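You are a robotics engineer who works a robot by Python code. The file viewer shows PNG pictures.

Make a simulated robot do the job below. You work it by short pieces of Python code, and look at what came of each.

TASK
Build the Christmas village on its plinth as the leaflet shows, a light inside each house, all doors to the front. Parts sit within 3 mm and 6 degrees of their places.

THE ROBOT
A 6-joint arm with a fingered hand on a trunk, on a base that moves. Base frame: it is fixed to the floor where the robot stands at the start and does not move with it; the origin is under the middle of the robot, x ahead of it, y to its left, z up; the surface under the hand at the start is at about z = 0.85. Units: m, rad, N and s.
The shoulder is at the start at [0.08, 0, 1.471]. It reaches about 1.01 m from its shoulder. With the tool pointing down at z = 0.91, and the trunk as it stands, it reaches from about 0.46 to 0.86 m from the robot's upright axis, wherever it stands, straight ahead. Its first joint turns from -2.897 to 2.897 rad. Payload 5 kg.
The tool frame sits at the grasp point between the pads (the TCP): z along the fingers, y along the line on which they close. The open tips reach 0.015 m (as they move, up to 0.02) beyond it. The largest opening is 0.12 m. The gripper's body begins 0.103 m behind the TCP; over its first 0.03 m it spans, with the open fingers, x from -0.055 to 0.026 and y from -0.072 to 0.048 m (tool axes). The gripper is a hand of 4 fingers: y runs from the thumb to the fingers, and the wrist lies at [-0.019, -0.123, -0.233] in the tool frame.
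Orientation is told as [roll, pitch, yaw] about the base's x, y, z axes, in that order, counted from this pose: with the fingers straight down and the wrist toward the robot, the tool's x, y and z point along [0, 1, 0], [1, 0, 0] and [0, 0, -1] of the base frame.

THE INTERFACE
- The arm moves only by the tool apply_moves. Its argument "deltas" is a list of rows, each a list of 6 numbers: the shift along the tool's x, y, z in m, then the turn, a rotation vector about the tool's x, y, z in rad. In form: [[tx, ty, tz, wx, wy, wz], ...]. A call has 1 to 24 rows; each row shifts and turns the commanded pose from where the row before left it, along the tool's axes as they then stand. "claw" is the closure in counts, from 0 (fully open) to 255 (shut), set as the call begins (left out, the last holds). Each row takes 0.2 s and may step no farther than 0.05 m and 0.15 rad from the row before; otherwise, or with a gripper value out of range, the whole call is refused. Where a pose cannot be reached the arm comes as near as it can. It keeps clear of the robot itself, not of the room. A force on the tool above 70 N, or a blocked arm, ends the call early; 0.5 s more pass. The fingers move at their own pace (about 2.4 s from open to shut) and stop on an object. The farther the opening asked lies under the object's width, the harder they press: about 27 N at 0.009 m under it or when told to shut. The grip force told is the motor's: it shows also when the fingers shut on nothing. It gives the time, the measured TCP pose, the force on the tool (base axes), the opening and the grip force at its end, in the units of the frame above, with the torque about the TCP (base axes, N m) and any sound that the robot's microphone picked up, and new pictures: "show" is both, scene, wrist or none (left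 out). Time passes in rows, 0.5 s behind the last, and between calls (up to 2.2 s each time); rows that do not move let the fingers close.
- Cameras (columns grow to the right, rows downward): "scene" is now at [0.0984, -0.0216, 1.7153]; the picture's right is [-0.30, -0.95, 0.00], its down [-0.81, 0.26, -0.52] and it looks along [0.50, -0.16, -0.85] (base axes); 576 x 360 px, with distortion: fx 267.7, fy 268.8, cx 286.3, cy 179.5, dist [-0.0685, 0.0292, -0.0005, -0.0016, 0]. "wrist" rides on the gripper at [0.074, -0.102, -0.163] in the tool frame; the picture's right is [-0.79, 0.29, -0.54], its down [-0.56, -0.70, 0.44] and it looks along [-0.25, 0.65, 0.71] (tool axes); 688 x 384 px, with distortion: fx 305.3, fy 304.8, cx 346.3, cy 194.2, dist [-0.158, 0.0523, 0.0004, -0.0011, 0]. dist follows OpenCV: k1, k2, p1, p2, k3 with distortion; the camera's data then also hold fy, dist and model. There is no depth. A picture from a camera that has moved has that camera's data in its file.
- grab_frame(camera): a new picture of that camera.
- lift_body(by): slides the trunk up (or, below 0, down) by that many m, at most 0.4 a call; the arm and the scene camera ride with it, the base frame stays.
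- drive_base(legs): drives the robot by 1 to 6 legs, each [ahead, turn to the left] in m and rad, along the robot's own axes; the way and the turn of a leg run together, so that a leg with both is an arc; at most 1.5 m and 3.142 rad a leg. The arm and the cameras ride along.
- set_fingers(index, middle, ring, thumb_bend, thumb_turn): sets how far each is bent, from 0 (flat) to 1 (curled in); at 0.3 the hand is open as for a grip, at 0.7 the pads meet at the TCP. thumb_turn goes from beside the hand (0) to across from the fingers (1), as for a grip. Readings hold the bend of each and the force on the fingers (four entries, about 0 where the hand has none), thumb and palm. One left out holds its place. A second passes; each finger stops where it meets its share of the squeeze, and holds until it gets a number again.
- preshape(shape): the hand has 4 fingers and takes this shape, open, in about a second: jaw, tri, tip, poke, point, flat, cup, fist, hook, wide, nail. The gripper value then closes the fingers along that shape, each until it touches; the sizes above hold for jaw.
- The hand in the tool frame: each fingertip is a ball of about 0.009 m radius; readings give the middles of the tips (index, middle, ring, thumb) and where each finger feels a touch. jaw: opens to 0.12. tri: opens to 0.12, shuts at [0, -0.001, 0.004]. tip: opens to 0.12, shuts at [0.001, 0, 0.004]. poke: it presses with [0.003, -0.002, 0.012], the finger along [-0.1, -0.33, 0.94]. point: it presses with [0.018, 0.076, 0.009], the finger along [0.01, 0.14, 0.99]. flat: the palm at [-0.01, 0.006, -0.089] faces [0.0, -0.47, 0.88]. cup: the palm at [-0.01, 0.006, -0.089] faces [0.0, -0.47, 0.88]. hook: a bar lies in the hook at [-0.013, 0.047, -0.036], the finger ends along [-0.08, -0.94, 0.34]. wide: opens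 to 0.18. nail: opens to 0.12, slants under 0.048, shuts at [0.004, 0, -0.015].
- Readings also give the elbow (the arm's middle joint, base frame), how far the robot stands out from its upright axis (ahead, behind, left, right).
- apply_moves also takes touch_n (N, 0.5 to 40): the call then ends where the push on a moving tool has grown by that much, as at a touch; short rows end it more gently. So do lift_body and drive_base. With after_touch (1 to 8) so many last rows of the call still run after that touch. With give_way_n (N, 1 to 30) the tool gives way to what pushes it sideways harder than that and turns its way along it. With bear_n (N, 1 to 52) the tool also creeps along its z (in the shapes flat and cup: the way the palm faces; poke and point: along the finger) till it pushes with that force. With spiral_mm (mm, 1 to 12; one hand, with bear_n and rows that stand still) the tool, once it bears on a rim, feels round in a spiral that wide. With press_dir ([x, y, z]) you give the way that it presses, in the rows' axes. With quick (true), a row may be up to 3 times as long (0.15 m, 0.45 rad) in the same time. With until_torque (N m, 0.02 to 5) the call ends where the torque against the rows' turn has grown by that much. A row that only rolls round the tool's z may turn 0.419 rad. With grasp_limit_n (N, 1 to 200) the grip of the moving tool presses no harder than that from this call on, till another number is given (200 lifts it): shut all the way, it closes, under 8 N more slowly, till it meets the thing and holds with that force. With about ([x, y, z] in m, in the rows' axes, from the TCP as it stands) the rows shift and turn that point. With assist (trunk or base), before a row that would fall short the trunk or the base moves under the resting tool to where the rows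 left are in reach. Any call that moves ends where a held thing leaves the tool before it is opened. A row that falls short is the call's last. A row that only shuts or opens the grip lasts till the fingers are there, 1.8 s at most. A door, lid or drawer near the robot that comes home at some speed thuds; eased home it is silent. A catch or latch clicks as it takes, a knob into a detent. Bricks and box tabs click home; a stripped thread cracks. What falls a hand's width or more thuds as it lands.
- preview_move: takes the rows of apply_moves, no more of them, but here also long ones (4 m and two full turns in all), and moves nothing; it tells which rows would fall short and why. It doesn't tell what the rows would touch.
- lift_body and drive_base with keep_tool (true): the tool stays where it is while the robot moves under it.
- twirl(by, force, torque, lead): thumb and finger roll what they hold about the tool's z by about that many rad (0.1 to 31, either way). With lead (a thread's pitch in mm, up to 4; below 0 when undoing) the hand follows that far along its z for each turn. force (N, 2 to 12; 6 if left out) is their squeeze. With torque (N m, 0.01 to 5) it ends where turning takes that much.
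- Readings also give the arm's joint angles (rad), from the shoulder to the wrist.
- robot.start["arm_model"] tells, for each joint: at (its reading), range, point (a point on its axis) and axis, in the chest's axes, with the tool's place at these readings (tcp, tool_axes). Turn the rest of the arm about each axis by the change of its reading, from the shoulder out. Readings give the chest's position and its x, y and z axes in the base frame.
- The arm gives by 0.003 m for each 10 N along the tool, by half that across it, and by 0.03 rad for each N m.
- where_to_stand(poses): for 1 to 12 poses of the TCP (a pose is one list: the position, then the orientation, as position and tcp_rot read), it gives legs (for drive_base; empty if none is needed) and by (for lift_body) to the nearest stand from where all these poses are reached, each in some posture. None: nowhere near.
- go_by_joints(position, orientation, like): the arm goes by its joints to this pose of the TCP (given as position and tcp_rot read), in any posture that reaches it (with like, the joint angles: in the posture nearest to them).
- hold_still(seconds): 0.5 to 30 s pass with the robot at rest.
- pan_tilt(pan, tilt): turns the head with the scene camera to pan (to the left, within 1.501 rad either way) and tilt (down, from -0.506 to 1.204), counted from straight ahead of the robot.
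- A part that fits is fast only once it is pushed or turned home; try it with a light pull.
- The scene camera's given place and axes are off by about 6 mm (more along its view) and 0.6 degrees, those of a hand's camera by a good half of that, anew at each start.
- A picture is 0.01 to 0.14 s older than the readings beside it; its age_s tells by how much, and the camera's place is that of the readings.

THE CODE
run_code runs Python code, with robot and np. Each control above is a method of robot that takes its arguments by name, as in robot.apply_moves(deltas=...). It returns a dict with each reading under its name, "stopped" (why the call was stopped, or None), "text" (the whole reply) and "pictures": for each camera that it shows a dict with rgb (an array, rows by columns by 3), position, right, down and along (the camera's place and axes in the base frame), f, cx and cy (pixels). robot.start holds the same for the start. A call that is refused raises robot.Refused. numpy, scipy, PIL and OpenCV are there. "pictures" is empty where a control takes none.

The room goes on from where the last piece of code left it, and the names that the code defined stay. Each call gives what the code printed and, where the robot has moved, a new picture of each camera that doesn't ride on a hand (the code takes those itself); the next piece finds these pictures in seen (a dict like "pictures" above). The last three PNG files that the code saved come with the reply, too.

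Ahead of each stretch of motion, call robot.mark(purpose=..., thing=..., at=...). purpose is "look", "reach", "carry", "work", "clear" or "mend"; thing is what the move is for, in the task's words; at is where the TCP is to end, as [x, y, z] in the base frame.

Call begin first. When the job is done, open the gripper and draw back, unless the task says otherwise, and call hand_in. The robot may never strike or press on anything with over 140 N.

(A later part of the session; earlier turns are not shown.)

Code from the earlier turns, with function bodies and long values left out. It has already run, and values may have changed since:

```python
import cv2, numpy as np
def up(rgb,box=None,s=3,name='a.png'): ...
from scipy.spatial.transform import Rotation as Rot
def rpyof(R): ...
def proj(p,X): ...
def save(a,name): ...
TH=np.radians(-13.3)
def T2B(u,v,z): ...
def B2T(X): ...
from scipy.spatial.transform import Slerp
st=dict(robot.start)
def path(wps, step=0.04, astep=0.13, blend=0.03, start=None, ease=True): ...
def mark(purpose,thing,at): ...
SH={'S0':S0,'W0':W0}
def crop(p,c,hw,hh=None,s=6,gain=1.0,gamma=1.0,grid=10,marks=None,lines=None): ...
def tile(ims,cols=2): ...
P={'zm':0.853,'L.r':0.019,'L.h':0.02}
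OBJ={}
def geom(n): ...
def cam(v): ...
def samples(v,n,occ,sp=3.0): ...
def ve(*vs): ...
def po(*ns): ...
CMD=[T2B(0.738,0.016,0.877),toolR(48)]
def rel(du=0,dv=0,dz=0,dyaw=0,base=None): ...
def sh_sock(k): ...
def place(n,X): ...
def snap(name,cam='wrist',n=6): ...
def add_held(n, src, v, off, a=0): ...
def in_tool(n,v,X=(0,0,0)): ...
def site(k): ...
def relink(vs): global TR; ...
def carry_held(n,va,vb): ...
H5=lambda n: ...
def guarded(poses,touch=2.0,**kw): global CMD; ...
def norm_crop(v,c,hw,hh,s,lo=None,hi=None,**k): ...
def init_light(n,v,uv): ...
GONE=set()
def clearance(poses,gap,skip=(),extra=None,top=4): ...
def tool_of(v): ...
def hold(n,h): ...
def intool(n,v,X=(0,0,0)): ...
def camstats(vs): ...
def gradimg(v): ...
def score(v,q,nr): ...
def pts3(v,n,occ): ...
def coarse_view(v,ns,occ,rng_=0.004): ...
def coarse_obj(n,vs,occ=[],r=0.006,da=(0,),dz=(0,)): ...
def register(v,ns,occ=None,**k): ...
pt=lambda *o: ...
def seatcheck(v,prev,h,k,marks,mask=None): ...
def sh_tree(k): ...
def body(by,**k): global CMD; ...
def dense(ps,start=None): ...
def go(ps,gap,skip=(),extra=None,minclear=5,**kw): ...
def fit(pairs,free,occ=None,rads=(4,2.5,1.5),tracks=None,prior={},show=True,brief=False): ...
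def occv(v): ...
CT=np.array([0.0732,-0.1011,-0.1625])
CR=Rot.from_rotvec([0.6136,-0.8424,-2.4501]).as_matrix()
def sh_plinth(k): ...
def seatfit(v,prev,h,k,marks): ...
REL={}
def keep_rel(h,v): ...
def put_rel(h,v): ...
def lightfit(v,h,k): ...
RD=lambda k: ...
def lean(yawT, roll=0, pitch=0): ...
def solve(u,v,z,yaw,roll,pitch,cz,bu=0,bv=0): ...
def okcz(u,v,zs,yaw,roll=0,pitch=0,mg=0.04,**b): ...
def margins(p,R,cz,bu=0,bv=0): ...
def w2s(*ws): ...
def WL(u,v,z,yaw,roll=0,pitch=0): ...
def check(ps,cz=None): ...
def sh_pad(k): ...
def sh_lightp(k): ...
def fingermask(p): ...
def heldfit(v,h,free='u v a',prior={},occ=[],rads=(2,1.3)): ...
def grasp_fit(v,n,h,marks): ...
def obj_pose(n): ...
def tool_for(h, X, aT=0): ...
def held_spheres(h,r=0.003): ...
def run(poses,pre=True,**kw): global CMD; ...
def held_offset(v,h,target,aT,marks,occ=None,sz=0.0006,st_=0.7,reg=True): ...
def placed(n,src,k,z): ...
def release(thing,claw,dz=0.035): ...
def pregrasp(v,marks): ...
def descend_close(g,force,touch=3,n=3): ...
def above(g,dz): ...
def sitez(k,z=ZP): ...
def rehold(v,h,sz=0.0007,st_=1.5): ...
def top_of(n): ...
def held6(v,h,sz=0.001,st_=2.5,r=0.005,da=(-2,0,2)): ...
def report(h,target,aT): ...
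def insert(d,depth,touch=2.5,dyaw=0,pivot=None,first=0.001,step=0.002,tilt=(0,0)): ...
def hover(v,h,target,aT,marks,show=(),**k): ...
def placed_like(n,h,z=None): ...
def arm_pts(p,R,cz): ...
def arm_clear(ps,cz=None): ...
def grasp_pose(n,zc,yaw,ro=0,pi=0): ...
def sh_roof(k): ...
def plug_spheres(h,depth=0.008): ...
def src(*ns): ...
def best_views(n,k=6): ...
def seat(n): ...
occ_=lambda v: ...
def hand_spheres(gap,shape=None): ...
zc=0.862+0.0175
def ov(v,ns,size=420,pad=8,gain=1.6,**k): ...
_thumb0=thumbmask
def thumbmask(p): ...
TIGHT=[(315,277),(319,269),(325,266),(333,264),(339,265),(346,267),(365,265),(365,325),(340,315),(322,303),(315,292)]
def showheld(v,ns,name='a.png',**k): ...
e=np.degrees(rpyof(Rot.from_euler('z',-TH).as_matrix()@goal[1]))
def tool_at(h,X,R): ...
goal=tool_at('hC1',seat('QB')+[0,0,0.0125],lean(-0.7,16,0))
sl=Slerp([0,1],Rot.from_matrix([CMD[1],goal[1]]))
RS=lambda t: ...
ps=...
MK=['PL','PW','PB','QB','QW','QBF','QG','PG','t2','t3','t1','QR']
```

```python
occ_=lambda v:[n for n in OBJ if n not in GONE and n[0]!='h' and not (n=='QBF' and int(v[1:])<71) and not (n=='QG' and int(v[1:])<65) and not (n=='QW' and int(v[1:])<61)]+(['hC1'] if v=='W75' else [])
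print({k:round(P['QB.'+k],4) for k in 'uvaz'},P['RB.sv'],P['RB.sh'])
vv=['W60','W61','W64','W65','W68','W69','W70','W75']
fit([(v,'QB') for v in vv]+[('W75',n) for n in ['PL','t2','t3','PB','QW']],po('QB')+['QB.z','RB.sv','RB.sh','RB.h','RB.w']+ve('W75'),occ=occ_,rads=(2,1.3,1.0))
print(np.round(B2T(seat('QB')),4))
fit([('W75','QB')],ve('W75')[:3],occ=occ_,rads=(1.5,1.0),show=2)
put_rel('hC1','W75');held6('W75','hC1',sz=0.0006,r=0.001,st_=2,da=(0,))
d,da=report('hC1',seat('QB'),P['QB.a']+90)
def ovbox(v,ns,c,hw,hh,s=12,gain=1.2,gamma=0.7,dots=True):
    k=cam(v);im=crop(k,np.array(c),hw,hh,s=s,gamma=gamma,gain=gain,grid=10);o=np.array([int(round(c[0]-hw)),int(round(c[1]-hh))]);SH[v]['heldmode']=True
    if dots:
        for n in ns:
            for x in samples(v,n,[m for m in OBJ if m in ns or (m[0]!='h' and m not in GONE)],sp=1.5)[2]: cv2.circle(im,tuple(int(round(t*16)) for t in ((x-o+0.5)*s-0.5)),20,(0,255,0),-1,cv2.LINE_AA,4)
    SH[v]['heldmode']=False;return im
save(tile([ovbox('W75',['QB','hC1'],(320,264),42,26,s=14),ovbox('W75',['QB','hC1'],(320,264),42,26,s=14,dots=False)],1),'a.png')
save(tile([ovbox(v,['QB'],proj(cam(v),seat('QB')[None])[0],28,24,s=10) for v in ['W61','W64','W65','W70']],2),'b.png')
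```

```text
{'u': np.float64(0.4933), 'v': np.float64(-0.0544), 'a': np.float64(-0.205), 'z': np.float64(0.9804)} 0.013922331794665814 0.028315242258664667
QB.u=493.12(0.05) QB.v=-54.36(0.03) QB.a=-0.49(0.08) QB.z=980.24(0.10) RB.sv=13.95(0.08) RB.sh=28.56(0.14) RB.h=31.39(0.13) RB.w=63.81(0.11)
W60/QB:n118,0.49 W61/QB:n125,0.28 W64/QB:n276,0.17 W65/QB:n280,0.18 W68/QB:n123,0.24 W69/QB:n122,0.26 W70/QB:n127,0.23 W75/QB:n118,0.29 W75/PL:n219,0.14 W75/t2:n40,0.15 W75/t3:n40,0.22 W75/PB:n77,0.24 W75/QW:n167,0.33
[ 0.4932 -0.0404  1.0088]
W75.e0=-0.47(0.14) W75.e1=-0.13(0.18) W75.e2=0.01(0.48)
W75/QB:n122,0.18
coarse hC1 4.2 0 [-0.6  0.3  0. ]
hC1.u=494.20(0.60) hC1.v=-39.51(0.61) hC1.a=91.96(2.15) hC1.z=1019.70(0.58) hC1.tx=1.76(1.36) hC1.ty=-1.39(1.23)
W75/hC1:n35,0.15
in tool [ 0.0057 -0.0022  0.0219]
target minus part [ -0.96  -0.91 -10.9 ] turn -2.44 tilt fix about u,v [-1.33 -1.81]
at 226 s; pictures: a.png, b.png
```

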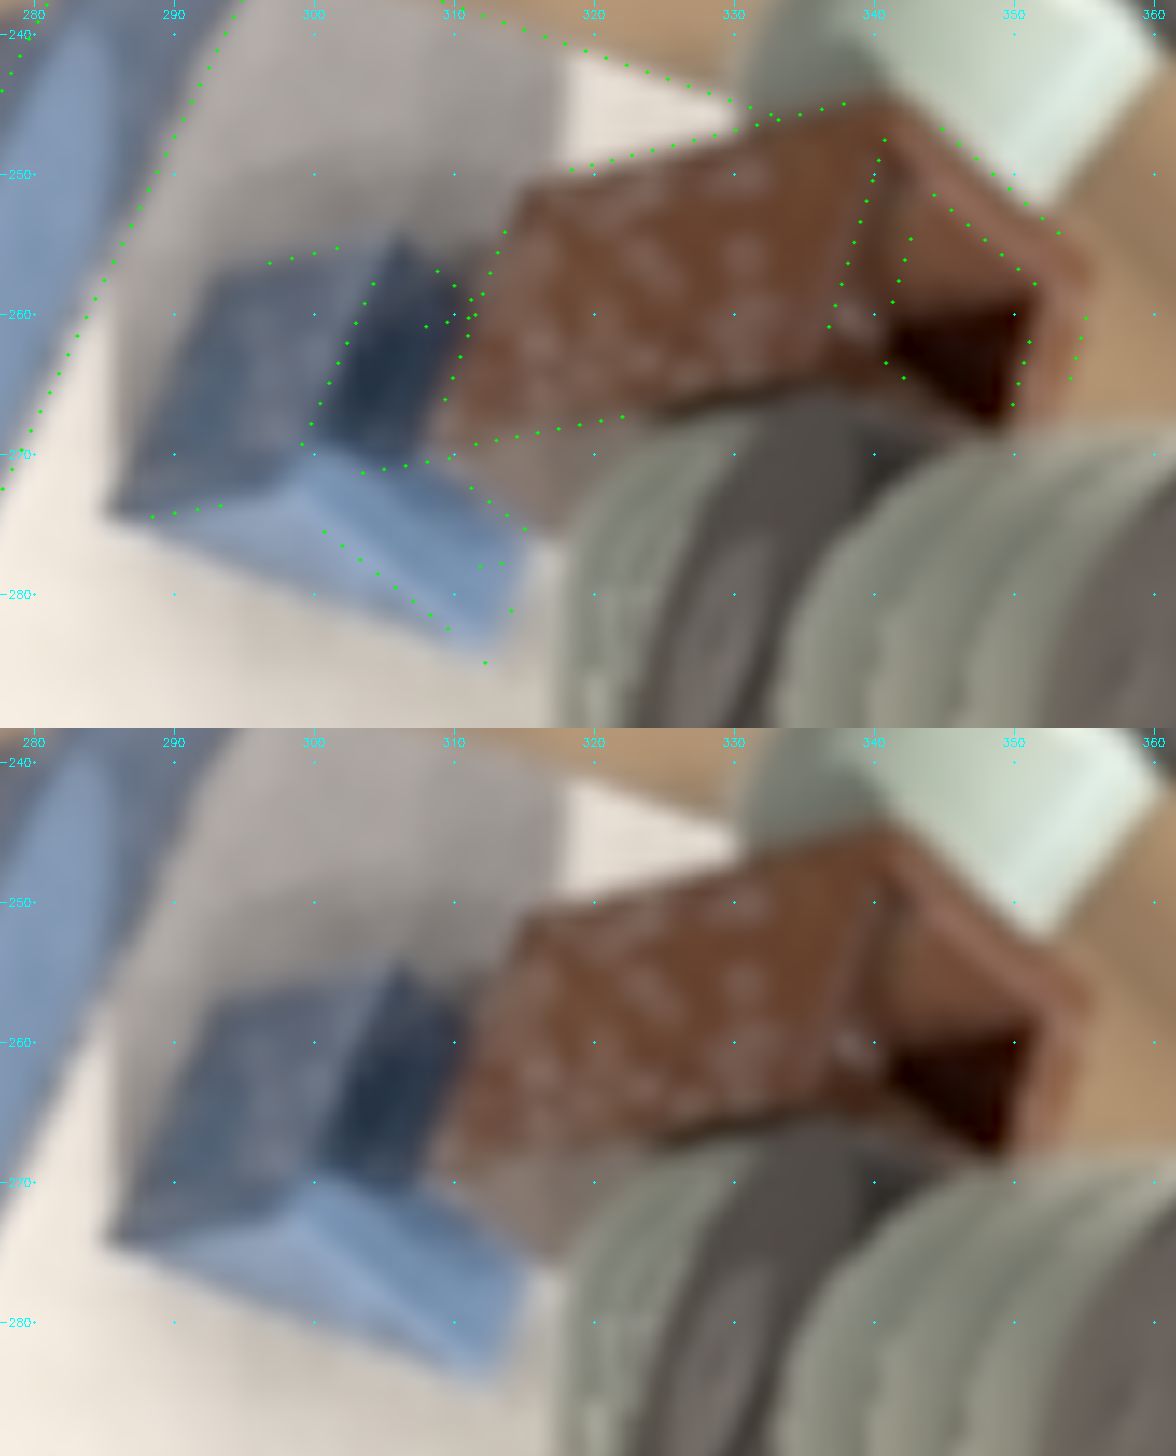

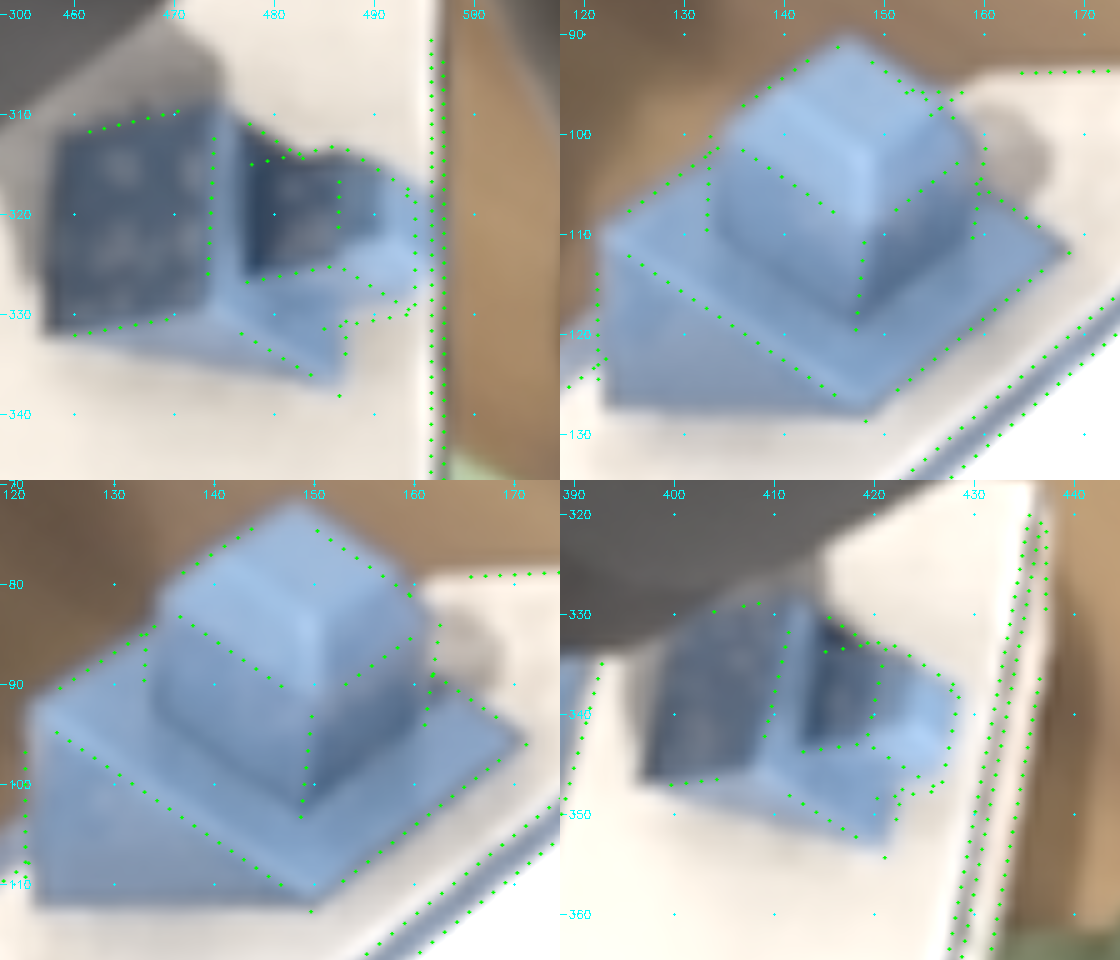

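```python
for v in ['W49','W50','W55','W56','W60','W61','W64','W65','W68','W69','W70','W71','W75']:
    if 'cmd' in SH[v]:
        tp,tR=tool_of(v);c=SH[v]['cmd'];print(v,np.round(B2T(c[0]),4),'cam-cmd',np.round(B2T(tp-c[0])*1000,2),'read-cmd',np.round(B2T(np.array(SH[v]['st']['position'])-c[0])*1000,2),np.round(np.degrees(B2T(Rot.from_matrix(tR@c[1].T).as_rotvec())),2))
```

```text
W49 [ 0.4923 -0.0549  1.0069] cam-cmd [ 0.08 -2.11 -1.21] read-cmd [-1.66 -2.53 -1.18] [ 0.3  -0.05  0.01]
W50 [ 0.4958 -0.0531  0.9944] cam-cmd [ 1.16 -1.    0.33] read-cmd [ 0.43 -2.29 -0.36] [ 0.15 -0.07  0.01]
W55 [0.4964 0.1933 0.9759] cam-cmd [-0.69  0.12 -1.45] read-cmd [-0.97 -0.08 -0.35] [ 0.05  0.   -0.17]
W56 [0.4981 0.193  0.9656] cam-cmd [ 0.25 -0.25 -0.23] read-cmd [-0.67  0.71 -0.38] [ 0.07 -0.11 -0.2 ]
W60 [0.4961 0.0688 0.9952] cam-cmd [-0.16  0.23 -0.58] read-cmd [-0.41  0.64 -1.21] [-0.01 -0.11 -0.12]
W61 [0.4965 0.0689 0.9832] cam-cmd [0.44 0.24 0.73] read-cmd [-0.73  0.07 -0.08] [-0.15  0.09 -0.05]
W64 [ 0.4943 -0.1827  0.9871] cam-cmd [ 0.88 -0.08  0.67] read-cmd [1.09 0.17 0.25] [ 0.16  0.19 -0.06]
W65 [ 0.4947 -0.1828  0.9755] cam-cmd [ 0.02 -0.34  0.3 ] read-cmd [-0.95 -1.    0.17] [ 0.02  0.13 -0.18]
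W68 [0.496  0.0668 1.056 ] cam-cmd [-1.    0.48  3.14] read-cmd [-1.81  0.92  1.61] [-0.18  0.08  0.02]
W69 [0.498  0.066  1.0432] cam-cmd [-0.16  0.55  0.84] read-cmd [-0.16 -0.59 -0.23] [-0.05 -0.02  0.  ]
W70 [0.4975 0.0667 1.0428] cam-cmd [-0.77 -0.46  1.12] read-cmd [-1.54 -1.17  0.34] [-0.09 -0.02 -0.01]
W71 [0.4975 0.0667 1.0808] cam-cmd [ 0.65 -0.94  1.33] read-cmd [ 0.64 -1.28  0.74] [ 0.02 -0.15  0.06]
W75 [ 0.4949 -0.0394  1.0439] cam-cmd [ 1.54  0.31 -1.56] read-cmd [ 0.07  0.34 -1.03] [ 0.3  -0.03 -0.01]
at 226 s; pictures: none, as the robot has not moved
```

```python
o,_=obj_pose('hC1')
r=insert([-0.0006,-0.0008],0.014,touch=2.5,dyaw=-1.3,pivot=o,first=0.0002,step=0.0015,tilt=(-0.6,-0.9))
def hover2(v,h,tn,target,aT,marks,c=(322,264),**k):
    snap(v);put_rel(h,v);occ=[n for n in OBJ if n not in GONE and n[0]!='h']+[h]
    cam(v);coarse_view(v,marks,occ);fit([(v,n) for n in marks],ve(v),rads=(2,1.3),occ=occ,brief=True)
    put_rel(h,v);fit([(v,n) for n in tn],ve(v)[:3],occ=occ,rads=(1.5,1.0),prior={k_:(P[k_],0.0007) for k_ in ve(v)[:3]},show=2)
    put_rel(h,v);held6(v,h,**{'sz':0.0006,'r':0.0015,'st_':2,'da':(0,),**k})
    out=report(h,target(),aT);tp,tR=tool_of(v);print('cam-cmd',np.round(B2T(tp-CMD[0])*1000,2))
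    save(tile([ovbox(v,list(tn)+[h],c,42,26,s=12),ovbox(v,[],c,42,26,s=12,dots=False)],1),'a.png');up(SH[v]['rgb'],None,2,'b.png');return out
d,da=hover2('W76','hC1',['QB'],lambda:seat('QB'),P['QB.a']+90,MK)
```

```text
t 229.2 T [ 0.4939 -0.0398  1.0314] rpyT [-16.56  -0.8   -2.  ] F [0.2, -0.3, 1.5] tq [-0.03, 0.0, 0.01] gap 0.013 grip 6.6 ff [6.3, 0.0, 0.1, 0.1, 6.0, 0.0] chest 1.5284 stopped: stopped in row 11: the force on the tool changed by as much as was asked; the commanded pose now lies on the row's line, as far along as the tool got {}
sync [ 0.494  -0.0398  1.0313] vs old [0.05 0.16 1.39] [ 0.01 -0.    0.04] rms 0.92
[[0.0024, 0.0138, 0.0048], [-0.0108, -0.0028, -0.0688], [-0.0333, -0.0054, -0.0779], [0.0004, -0.0156, 0.0022]] [[0.0025, 0.0079, 0.0055], None, None, [0.0013, -0.0079, 0.003]]
coarse W76 [-1.5  0.   0. ] 4.68

W76/PW:n75,0.37 W76/PB:n82,0.31 W76/QB:n103,0.63 W76/QW:n188,0.48 W76/QBF:n147,0.54 W76/QG:n106,0.57 W76/t1:n16,0.71 W76/QR:n79,0.46
W76.e0=-1.04(0.16) W76.e1=0.09(0.21) W76.e2=-0.21(0.57)
W76/QB:n100,0.32
coarse hC1 3.87 0 [-0.3  0.3  0. ]
hC1.u=492.78(0.70) hC1.v=-39.93(0.63) hC1.a=90.68(2.28) hC1.z=1009.72(0.58) hC1.tx=0.04(1.47) hC1.ty=-0.49(1.21)
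W76/hC1:n35,0.13
in tool [ 0.0058 -0.0018  0.0219]
target minus part [ 0.46 -0.49 -0.91] turn -1.17 tilt fix about u,v [-0.49 -0.04]
cam-cmd [0.26 0.58 1.09]
at 229 s; pictures: scene, a.png, b.png
```

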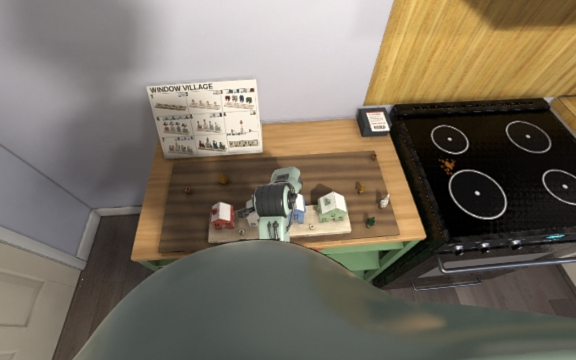

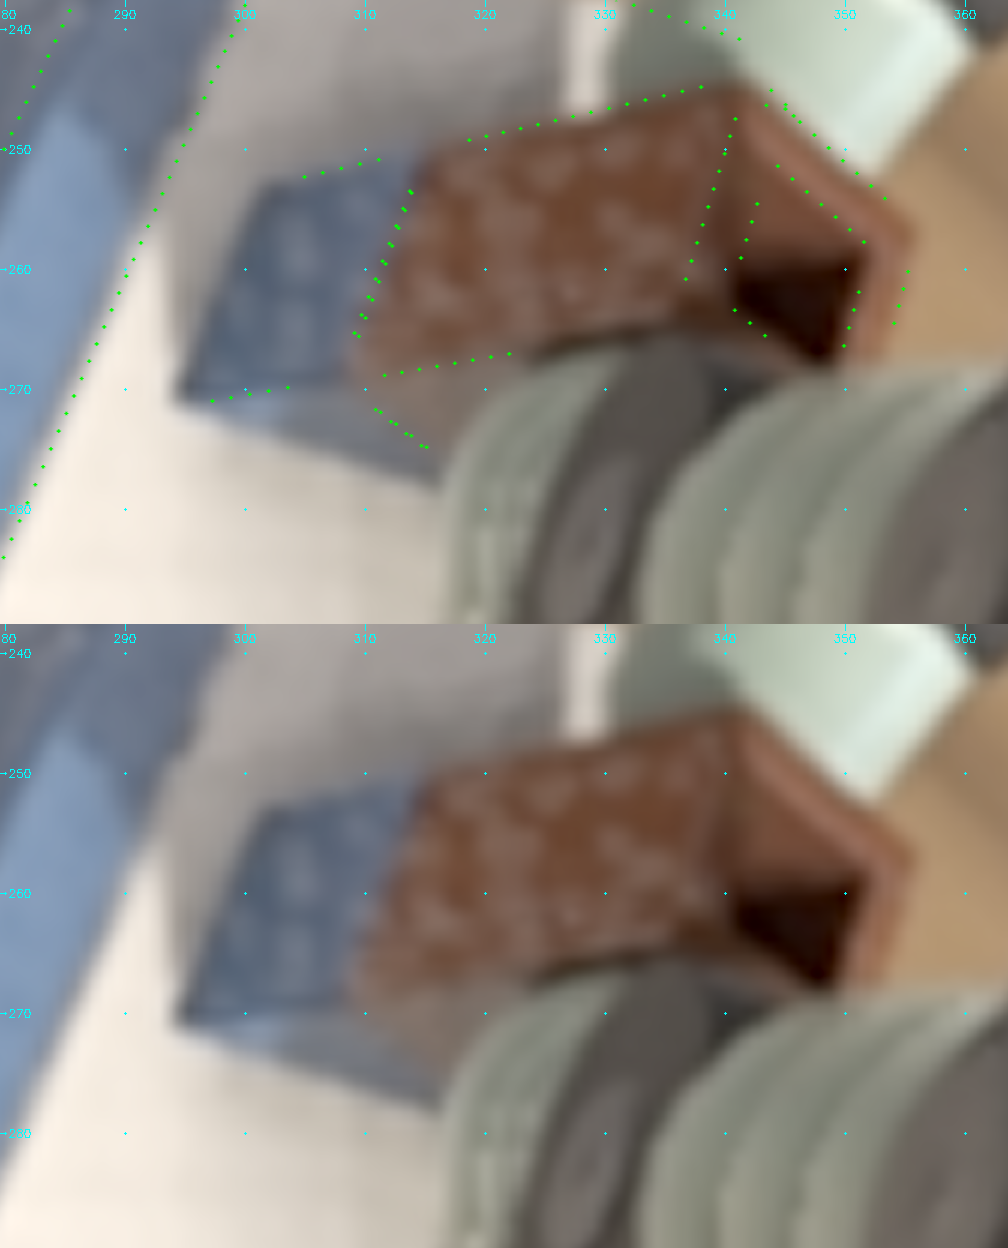

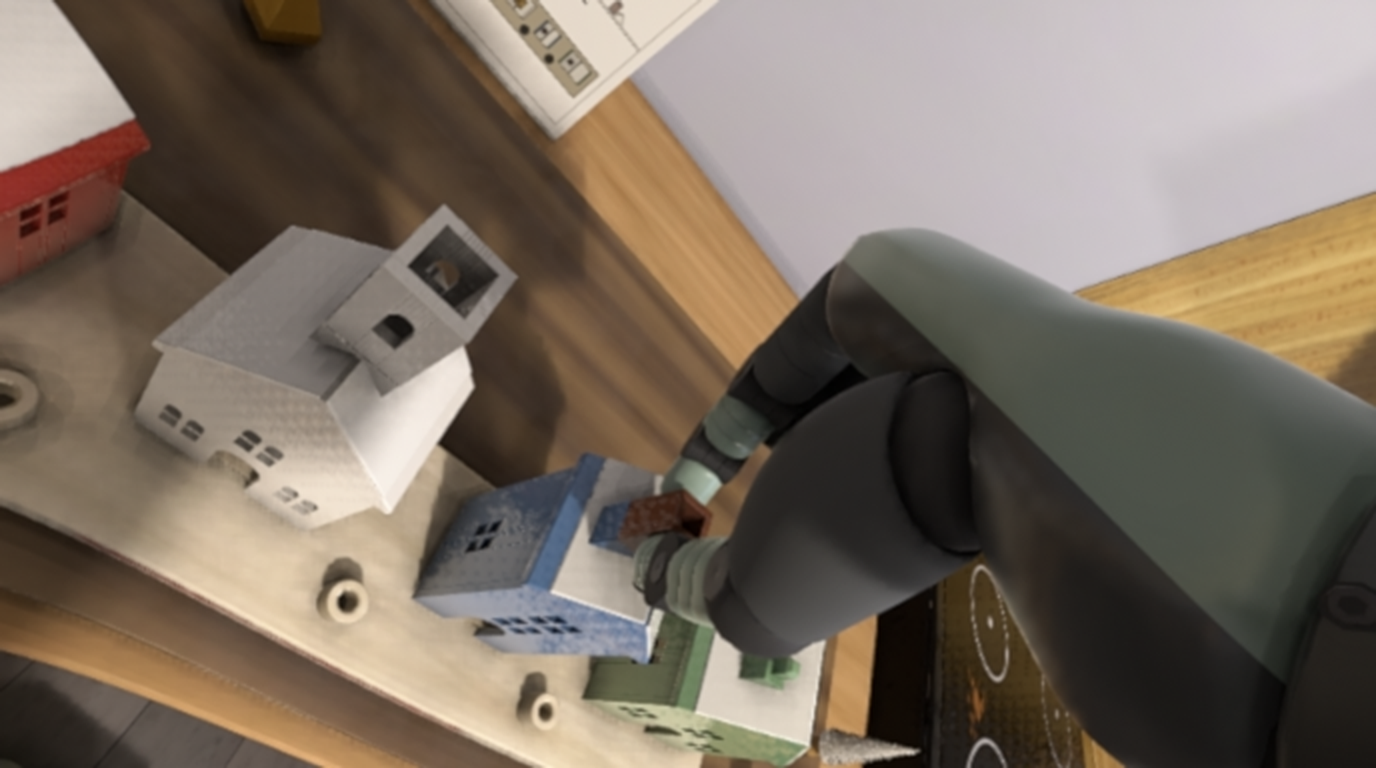

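```python
placed_like('QC1','hC1',z=1.0088);P['QC1.u'],P['QC1.v'],_=B2T(seat('QB'));P['QC1.a']=P['QB.a']
s=B2T(seat('QG'))
for ro in (0,8,16):
    print(ro,okcz(P['C2.u'],P['C2.v'],[0.884,0.92],P['C2.a'],ro),okcz(s[0],s[1],[s[2]+0.022,s[2]+0.06],0,ro),[round(x,4) for x in check([grasp_pose('C2',zc,P['C2.a'],ro)],1.445)])
g2=grasp_pose('C2',zc,P['C2.a'],0,0)
pre_hi=above(g2,0.03+0.085)
s0=rel(dz=0.035)
ps=path([(T2B(0.53,-0.10,1.07),lean(-6,13,0)),pre_hi],start=s0,step=0.045)
print(len(ps),check(ps),check([above(g2,0.03),g2],1.5284-0.085),clearance(dense([s0]+ps),0.036),arm_clear(ps),arm_clear([g2],1.443))
```

```text
0 (1.1, 1.45) (1.42, 1.56) [1.237, 0.0083]
8 (1.1, 1.44) (1.4, 1.56) [1.232, 0.0067]
16 (1.1, 1.43) (1.39, 1.56) [1.247, 0.0015]
12 (0.276, 0.0218) (1.106, 0.009) [('QC1', 8), ('QB', 12), ('QG', 32), ('PB', 42)] [('TGo', 56), ('TSi', 76)] [('TGo', 30), ('TSi', 54)]
at 229 s; pictures: none, as the robot has not moved
```

```python
g2=grasp_pose('C2',zc,P['C2.a'],8,0);dzT=st['chest position'][2]-1.425
pre_hi=above(g2,0.03+dzT)
print(check([above(g2,0.03),g2],1.425),arm_clear([g2],1.425))
release('chimney',182,dz=0.035)
mark('reach','chimney',g2[0])
ps=path([(T2B(0.53,-0.10,1.07),lean(-6,14,0)),pre_hi],step=0.045)
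go(ps,0.036)
snap('W77')
body(-dzT)
err=pregrasp('W78',['C2']);save(ov('W78',['C2'],size=600,pad=25,gain=1.0),'b.png')
```

```text
(1.037, 0.0153) [('TGo', 41), ('QG', 68)]
t 231.3 T [ 0.4924 -0.0373  1.0656] rpyT [-16.56  -0.8   -2.  ] F [0.1, -0.4, -1.1] tq [-0.01, -0.04, 0.0] gap 0.0349 grip 0.1 ff [0.1, 0.0, 0.0, 0.1, 0.0, 0.1] chest 1.5284 stopped: None {}
rows 11 clear [('QC1', 16), ('QB', 33), ('QG', 37), ('QBF', 62)] ik (0.279, 0.0273)
t 234.1 T [ 0.7386 -0.4103  1.0166] rpyT [ -7.96   0.23 -36.26] F [0.5, 0.1, 0.7] tq [-0.02, 0.02, -0.01] gap 0.0349 grip 0.2 ff [0.0, 0.0, 0.0, 0.0, 0.1, 0.0] chest 1.5284 stopped: None {}
t 235.9 T [ 0.7377 -0.4102  0.9131] rpyT [ -8.02   0.11 -36.09] F [-0.5, -0.5, -0.2] tq [0.0, 0.02, -0.01] gap 0.0349 grip 0.1 ff [0.0, 0.0, 0.1, 0.0, 0.1, 0.0] chest 1.4254 stopped: None {}
sync [ 0.7383 -0.4105  0.9124] vs old [-0.3   0.41 -1.94] [0.06 0.04 0.01] rms 0.86
coarse W78 [-0.5  0.5  2. ] 4.15
W78.e0=-0.18(0.33) W78.e1=0.08(0.35) W78.e2=-0.06(0.58) W78.e3=-0.16(1.32) W78.e4=-0.26(1.33) W78.e5=0.05(1.49)
W78/C2:n39,0.16
tool error [ 1.28 -0.75  0.55] [0.16 0.07 0.02]
at 236 s; pictures: scene, a.png, b.png
```

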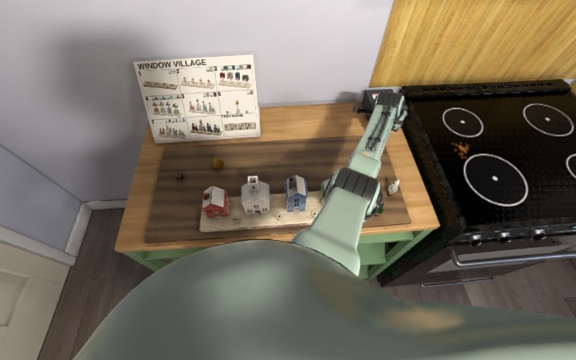

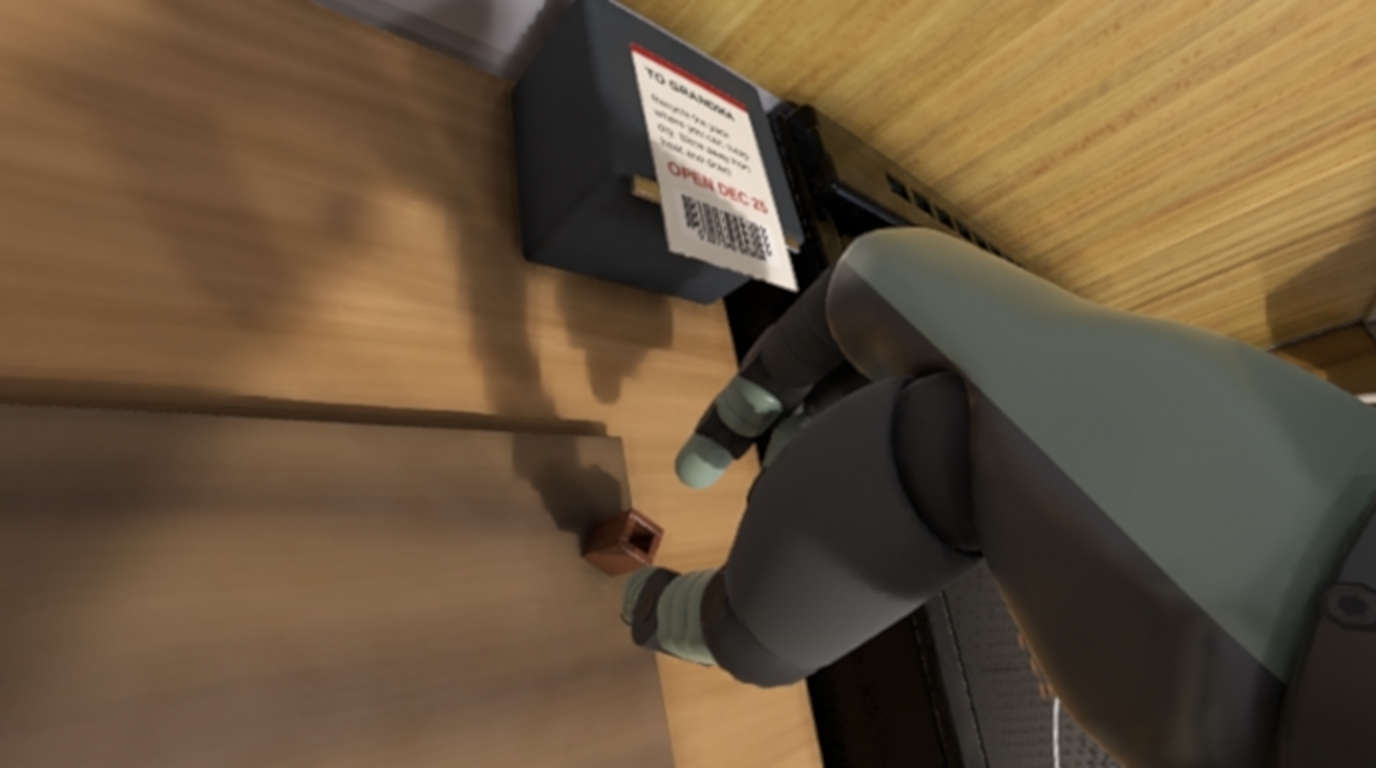

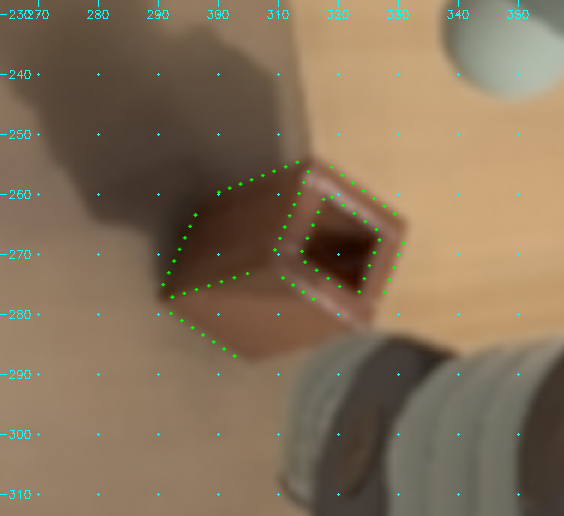

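```python
fit([('W78','C2'),('W53','C2'),('W52','C2'),('W77','C2')] if False else [('W78','C2'),('W53','C2'),('W52','C2')],po('C2'),rads=(1.5,1))
def grasp_tip(n,zc,yaw,ro=0,pi=0):
    R=lean(yaw,ro,pi);return (T2B(P[n+'.u'],P[n+'.v'],zc)-R@[0.0008,-0.001,0.004],R)
g2=grasp_tip('C2',zc,P['C2.a'],8)
g=(g2[0]-T2B(err[0],err[1],0),g2[1])
descend_close(g,7)
snap('W79');hold('C2','hC2');cam('W79');held6('W79','hC2',sz=0.0005,r=0.003,st_=1.5,da=(0,));keep_rel('hC2','W79');showheld('W79',['hC2'],gain=1.3,size=700)
```

```text
C2.u=737.84(0.12) C2.v=-411.16(0.14) C2.a=-35.93(1.18)
W78/C2:n40,0.14 W53/C2:n42,0.20 W52/C2:n36,0.18
t 237.6 T [ 0.7362 -0.4136  0.8837] rpyT [ -8.02   0.34 -36.2 ] F [0.4, 0.1, -0.6] tq [0.01, 0.03, 0.03] gap 0.0349 grip 0.1 ff [0.0, 0.0, 0.0, 0.0, 0.0, 0.0] chest 1.4254 stopped: None {}
[[0.0003, 0.0265, 0.0054], [-0.0105, -0.0042, -0.056], [-0.0332, -0.0073, -0.0664], [0.0001, -0.0269, 0.0032]] None
t 239.7 T [ 0.7363 -0.4134  0.8837] rpyT [ -8.02   0.23 -36.2 ] F [-0.7, 0.7, 0.7] tq [0.0, -0.02, 0.0] gap 0.0117 grip 6.8 ff [6.8, 0.0, 0.0, 0.0, 6.8, 0.0] chest 1.4254 stopped: None {}
[[0.0033, 0.013, 0.0045], [-0.011, -0.0034, -0.0665], [-0.0326, -0.0074, -0.0754], [0.0006, -0.0162, 0.0022]] [[0.0016, 0.0067, 0.0054], None, None, [0.0008, -0.0088, 0.0036]]
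coarse hC2 3.27 0 [-2.7  0.6  0. ]
hC2.u=735.17(0.51) hC2.v=-410.37(0.73) hC2.a=-31.90(3.20) hC2.z=862.03(0.49) hC2.tx=0.16(1.21) hC2.ty=0.38(1.35)
W79/hC2:n33,0.19
in tool [ 0.004  -0.0023  0.0205]
at 240 s; pictures: scene, a.png
```

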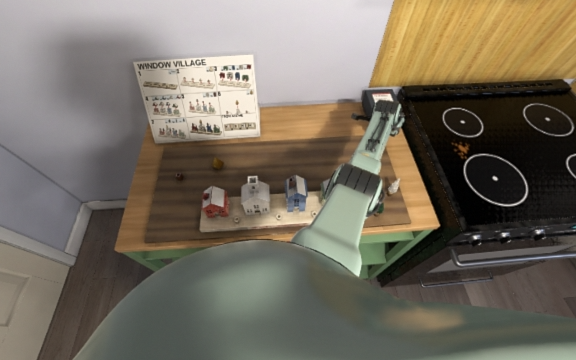

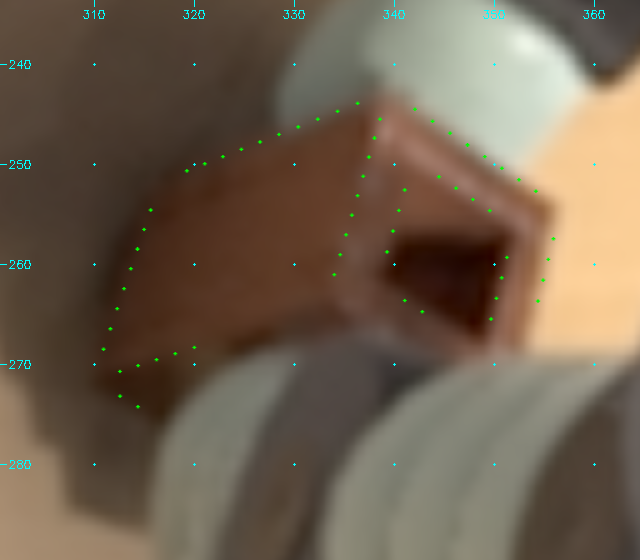

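```python
occ_=lambda v:[n for n in OBJ if n not in GONE and n[0]!='h']
fit([(v,'QG') for v in ['W75','W76','W66','W67']],po('QG')+['QG.z'],rads=(2,1.3),prior={'QG.z':(0.9535,0.0005)})
goal=tool_at('hC2',seat('QG')+[0,0,0.014],lean(P['QG.a']-3.0,8,-0.7))
sl=Slerp([0,1],Rot.from_matrix([CMD[1],goal[1]]));RS=lambda t:sl([t]).as_matrix()[0]
ps=path([rel(du=-0.003,dz=0.045),(T2B(0.545,-0.2,1.048),RS(0.85)),above(goal,0.018),goal],step=0.042,astep=0.14,blend=0.025)
print(arm_clear(ps),clearance(dense(ps[:-1]),0.016,extra=held_spheres('hC2')))
mark('carry','chimney',goal[0]-[0,0,0.014])
go(ps,0.016,extra=held_spheres('hC2'),minclear=3)
MK=['PL','PW','PB','QB','QW','QC1','QG','PG','t2','t3']
d,da=hover2('W80','hC2',['QG'],lambda:seat('QG'),P['QG.a'],MK)
```

```text
QG.u=492.09(0.08) QG.v=-181.82(0.09) QG.a=0.71(0.12) QG.z=954.11(0.16)
W75/QG:n118,0.45 W76/QG:n112,0.48 W66/QG:n33,0.19 W67/QG:n46,0.11
[('TGo', 45), ('QC1', 50)] [('QG', 18), ('PG', 49), ('TGo', 50), ('PB', 65)]
rows 12 clear [('QG', 6), ('PG', 49), ('TGo', 50), ('PB', 60)] ik (0.187, 0.026)
t 242.7 T [ 0.4928 -0.1621  1.0273] rpyT [-7.96 -0.86 -2.11] F [-0.4, 0.9, 0.1] tq [-0.03, -0.02, 0.0] gap 0.0112 grip 6.9 ff [6.8, 0.1, 0.0, 0.0, 6.7, 0.0] chest 1.4257 stopped: None {}
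coarse W80 [0.5 0.  0. ] 4.87

W80/PW:n54,0.65 W80/QW:n119,0.44 W80/QG:n145,0.35 W80/t2:n40,0.37
W80.e0=0.30(0.17) W80.e1=-0.06(0.18) W80.e2=0.06(0.51)
W80/QG:n140,0.31
coarse hC2 4.18 0 [-0.15  0.9   0.  ]
hC2.u=491.02(0.69) hC2.v=-160.03(0.57) hC2.a=-1.35(1.60) hC2.z=1006.42(0.59) hC2.tx=1.06(1.07) hC2.ty=-0.23(1.49)
W80/hC2:n37,0.12
in tool [ 0.0052 -0.0028  0.0203]
target minus part [  0.81  -0.4  -15.85] turn 2.06 tilt fix about u,v [-1.06  0.25]
cam-cmd [-0.46 -0.83  1.86]
at 243 s; pictures: scene, a.png, b.png
```

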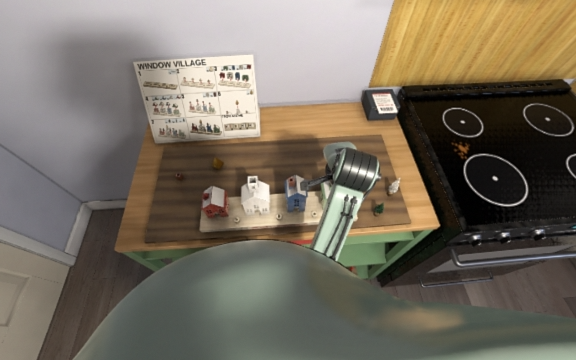

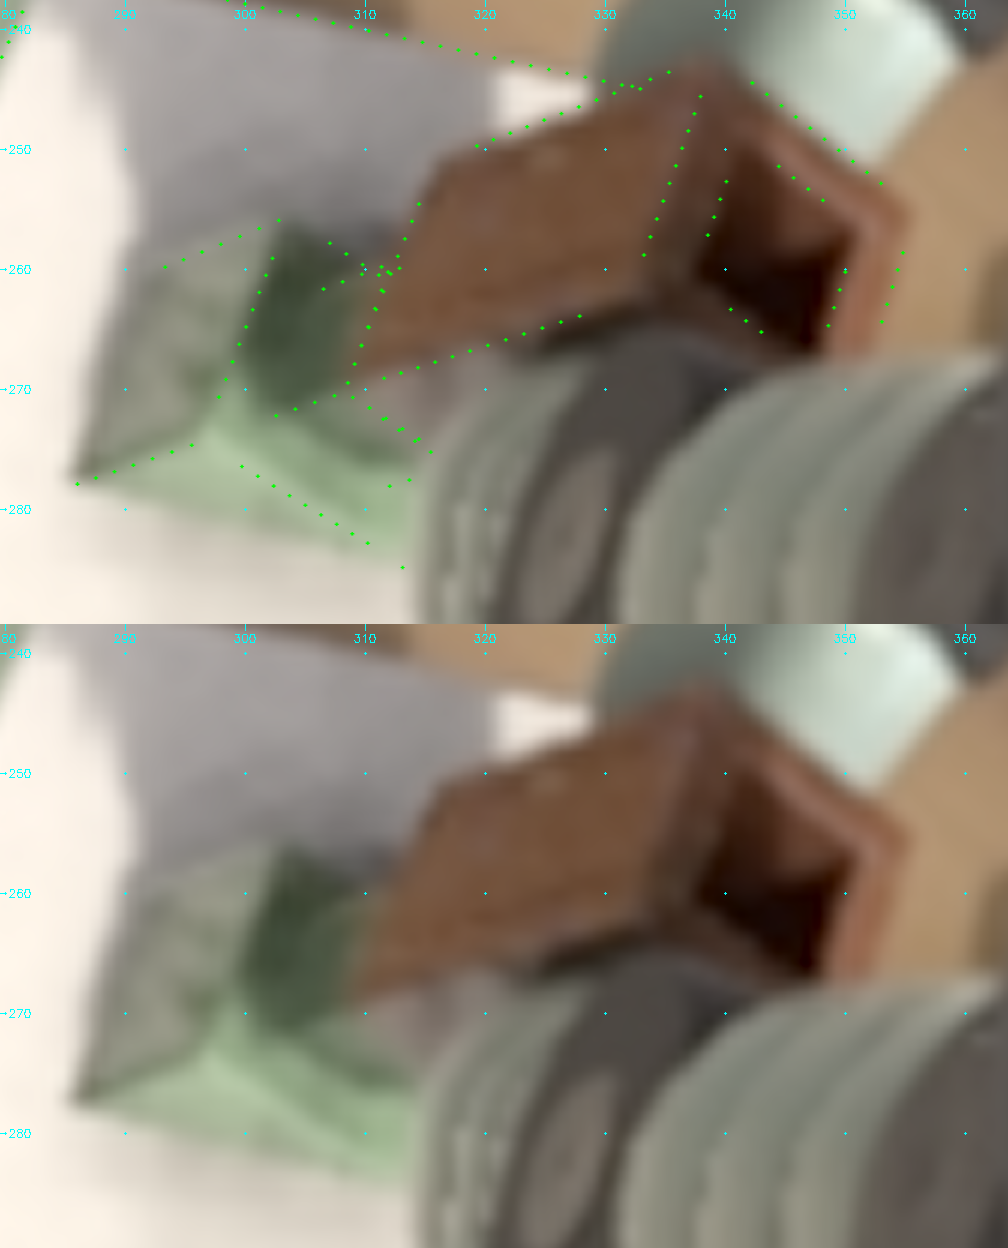

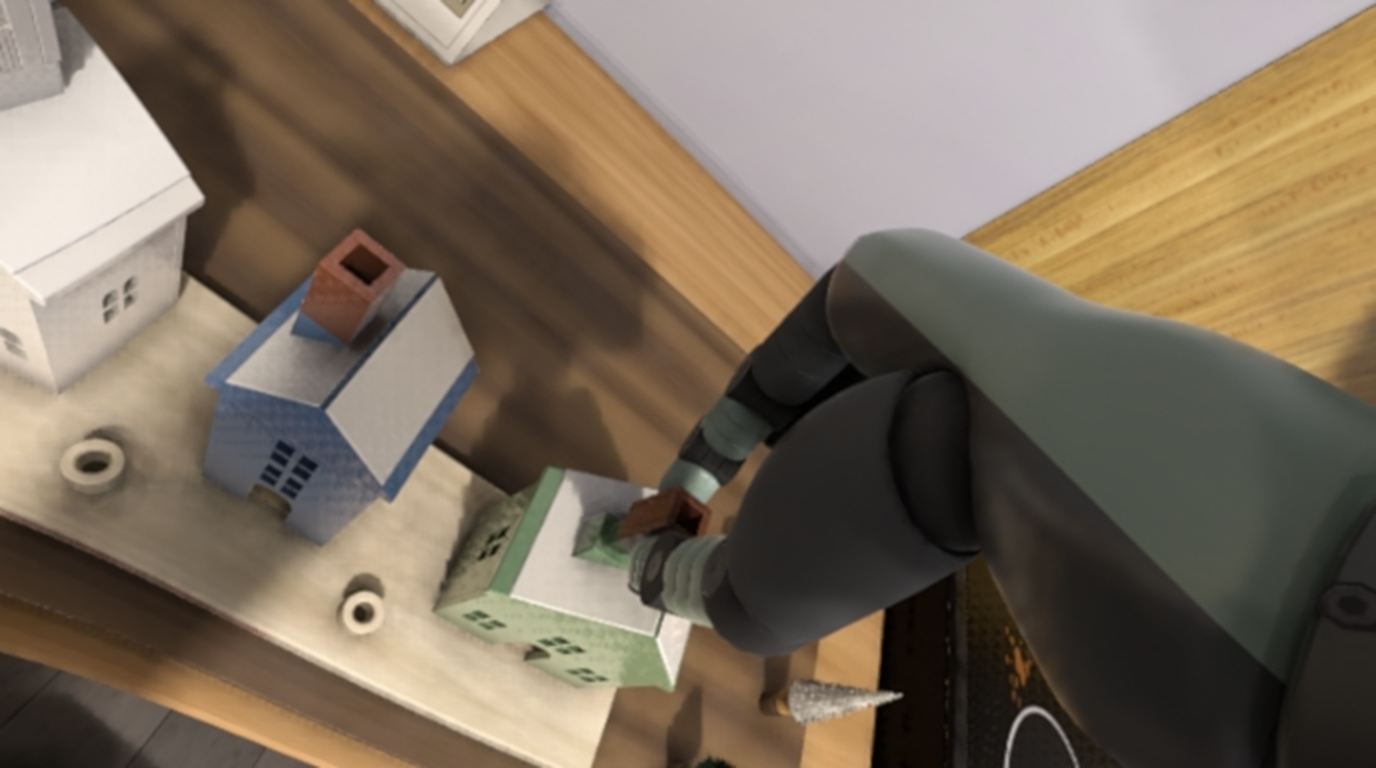

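```python
o,_=obj_pose('hC2')
r=insert([0.0005,-0.0007],0.0185,touch=2.5,dyaw=1.3,pivot=o,first=0.002,step=0.0015,tilt=(-0.6,0.1))
d,da=hover2('W81','hC2',['QG'],lambda:seat('QG'),P['QG.a'],MK)
```

```text
t 245.5 T [ 0.4944 -0.163   1.011 ] rpyT [-8.48 -0.86 -0.79] F [-0.4, 1.4, 1.7] tq [-0.05, 0.01, 0.01] gap 0.0125 grip 7.1 ff [7.1, 0.0, 0.1, 0.0, 7.0, 0.0] chest 1.4257 stopped: stopped in row 12: the force on the tool changed by as much as was asked; the commanded pose now lies on the row's line, as far along as the tool got {}
sync [ 0.4944 -0.1625  1.0112] vs old [-0.07 -0.46  4.24] [0.02 0.02 0.05] rms 0.89
[[0.0033, 0.013, 0.0045], [-0.0113, -0.0027, -0.0681], [-0.0328, -0.0053, -0.0777], [0.0008, -0.017, 0.0033]] [[0.0029, 0.0075, 0.005], None, None, [0.0011, -0.0098, 0.0029]]
coarse W81 [0. 0. 0.] 4.88

W81/PW:n59,0.54 W81/QW:n118,0.43 W81/QC1:n78,0.33 W81/QG:n144,0.39 W81/PG:n78,0.30 W81/t2:n40,0.50
W81.e0=0.35(0.13) W81.e1=0.46(0.17) W81.e2=0.16(0.46)
W81/QG:n138,0.28
coarse hC2 4.1 0 [-4.33680869e-16  6.00000000e-01  0.00000000e+00]
hC2.u=492.34(0.74) hC2.v=-160.82(0.61) hC2.a=1.36(1.67) hC2.z=990.19(0.59) hC2.tx=0.68(1.14) hC2.ty=-0.07(1.53)
W81/hC2:n36,0.10
in tool [ 0.0047 -0.0025  0.0203]
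target minus part [-0.51  0.38  0.39] turn -0.65 tilt fix about u,v [-0.68  0.06]
cam-cmd [ 0.18 -0.04 -0.15]
at 246 s; pictures: scene, a.png, b.png
```

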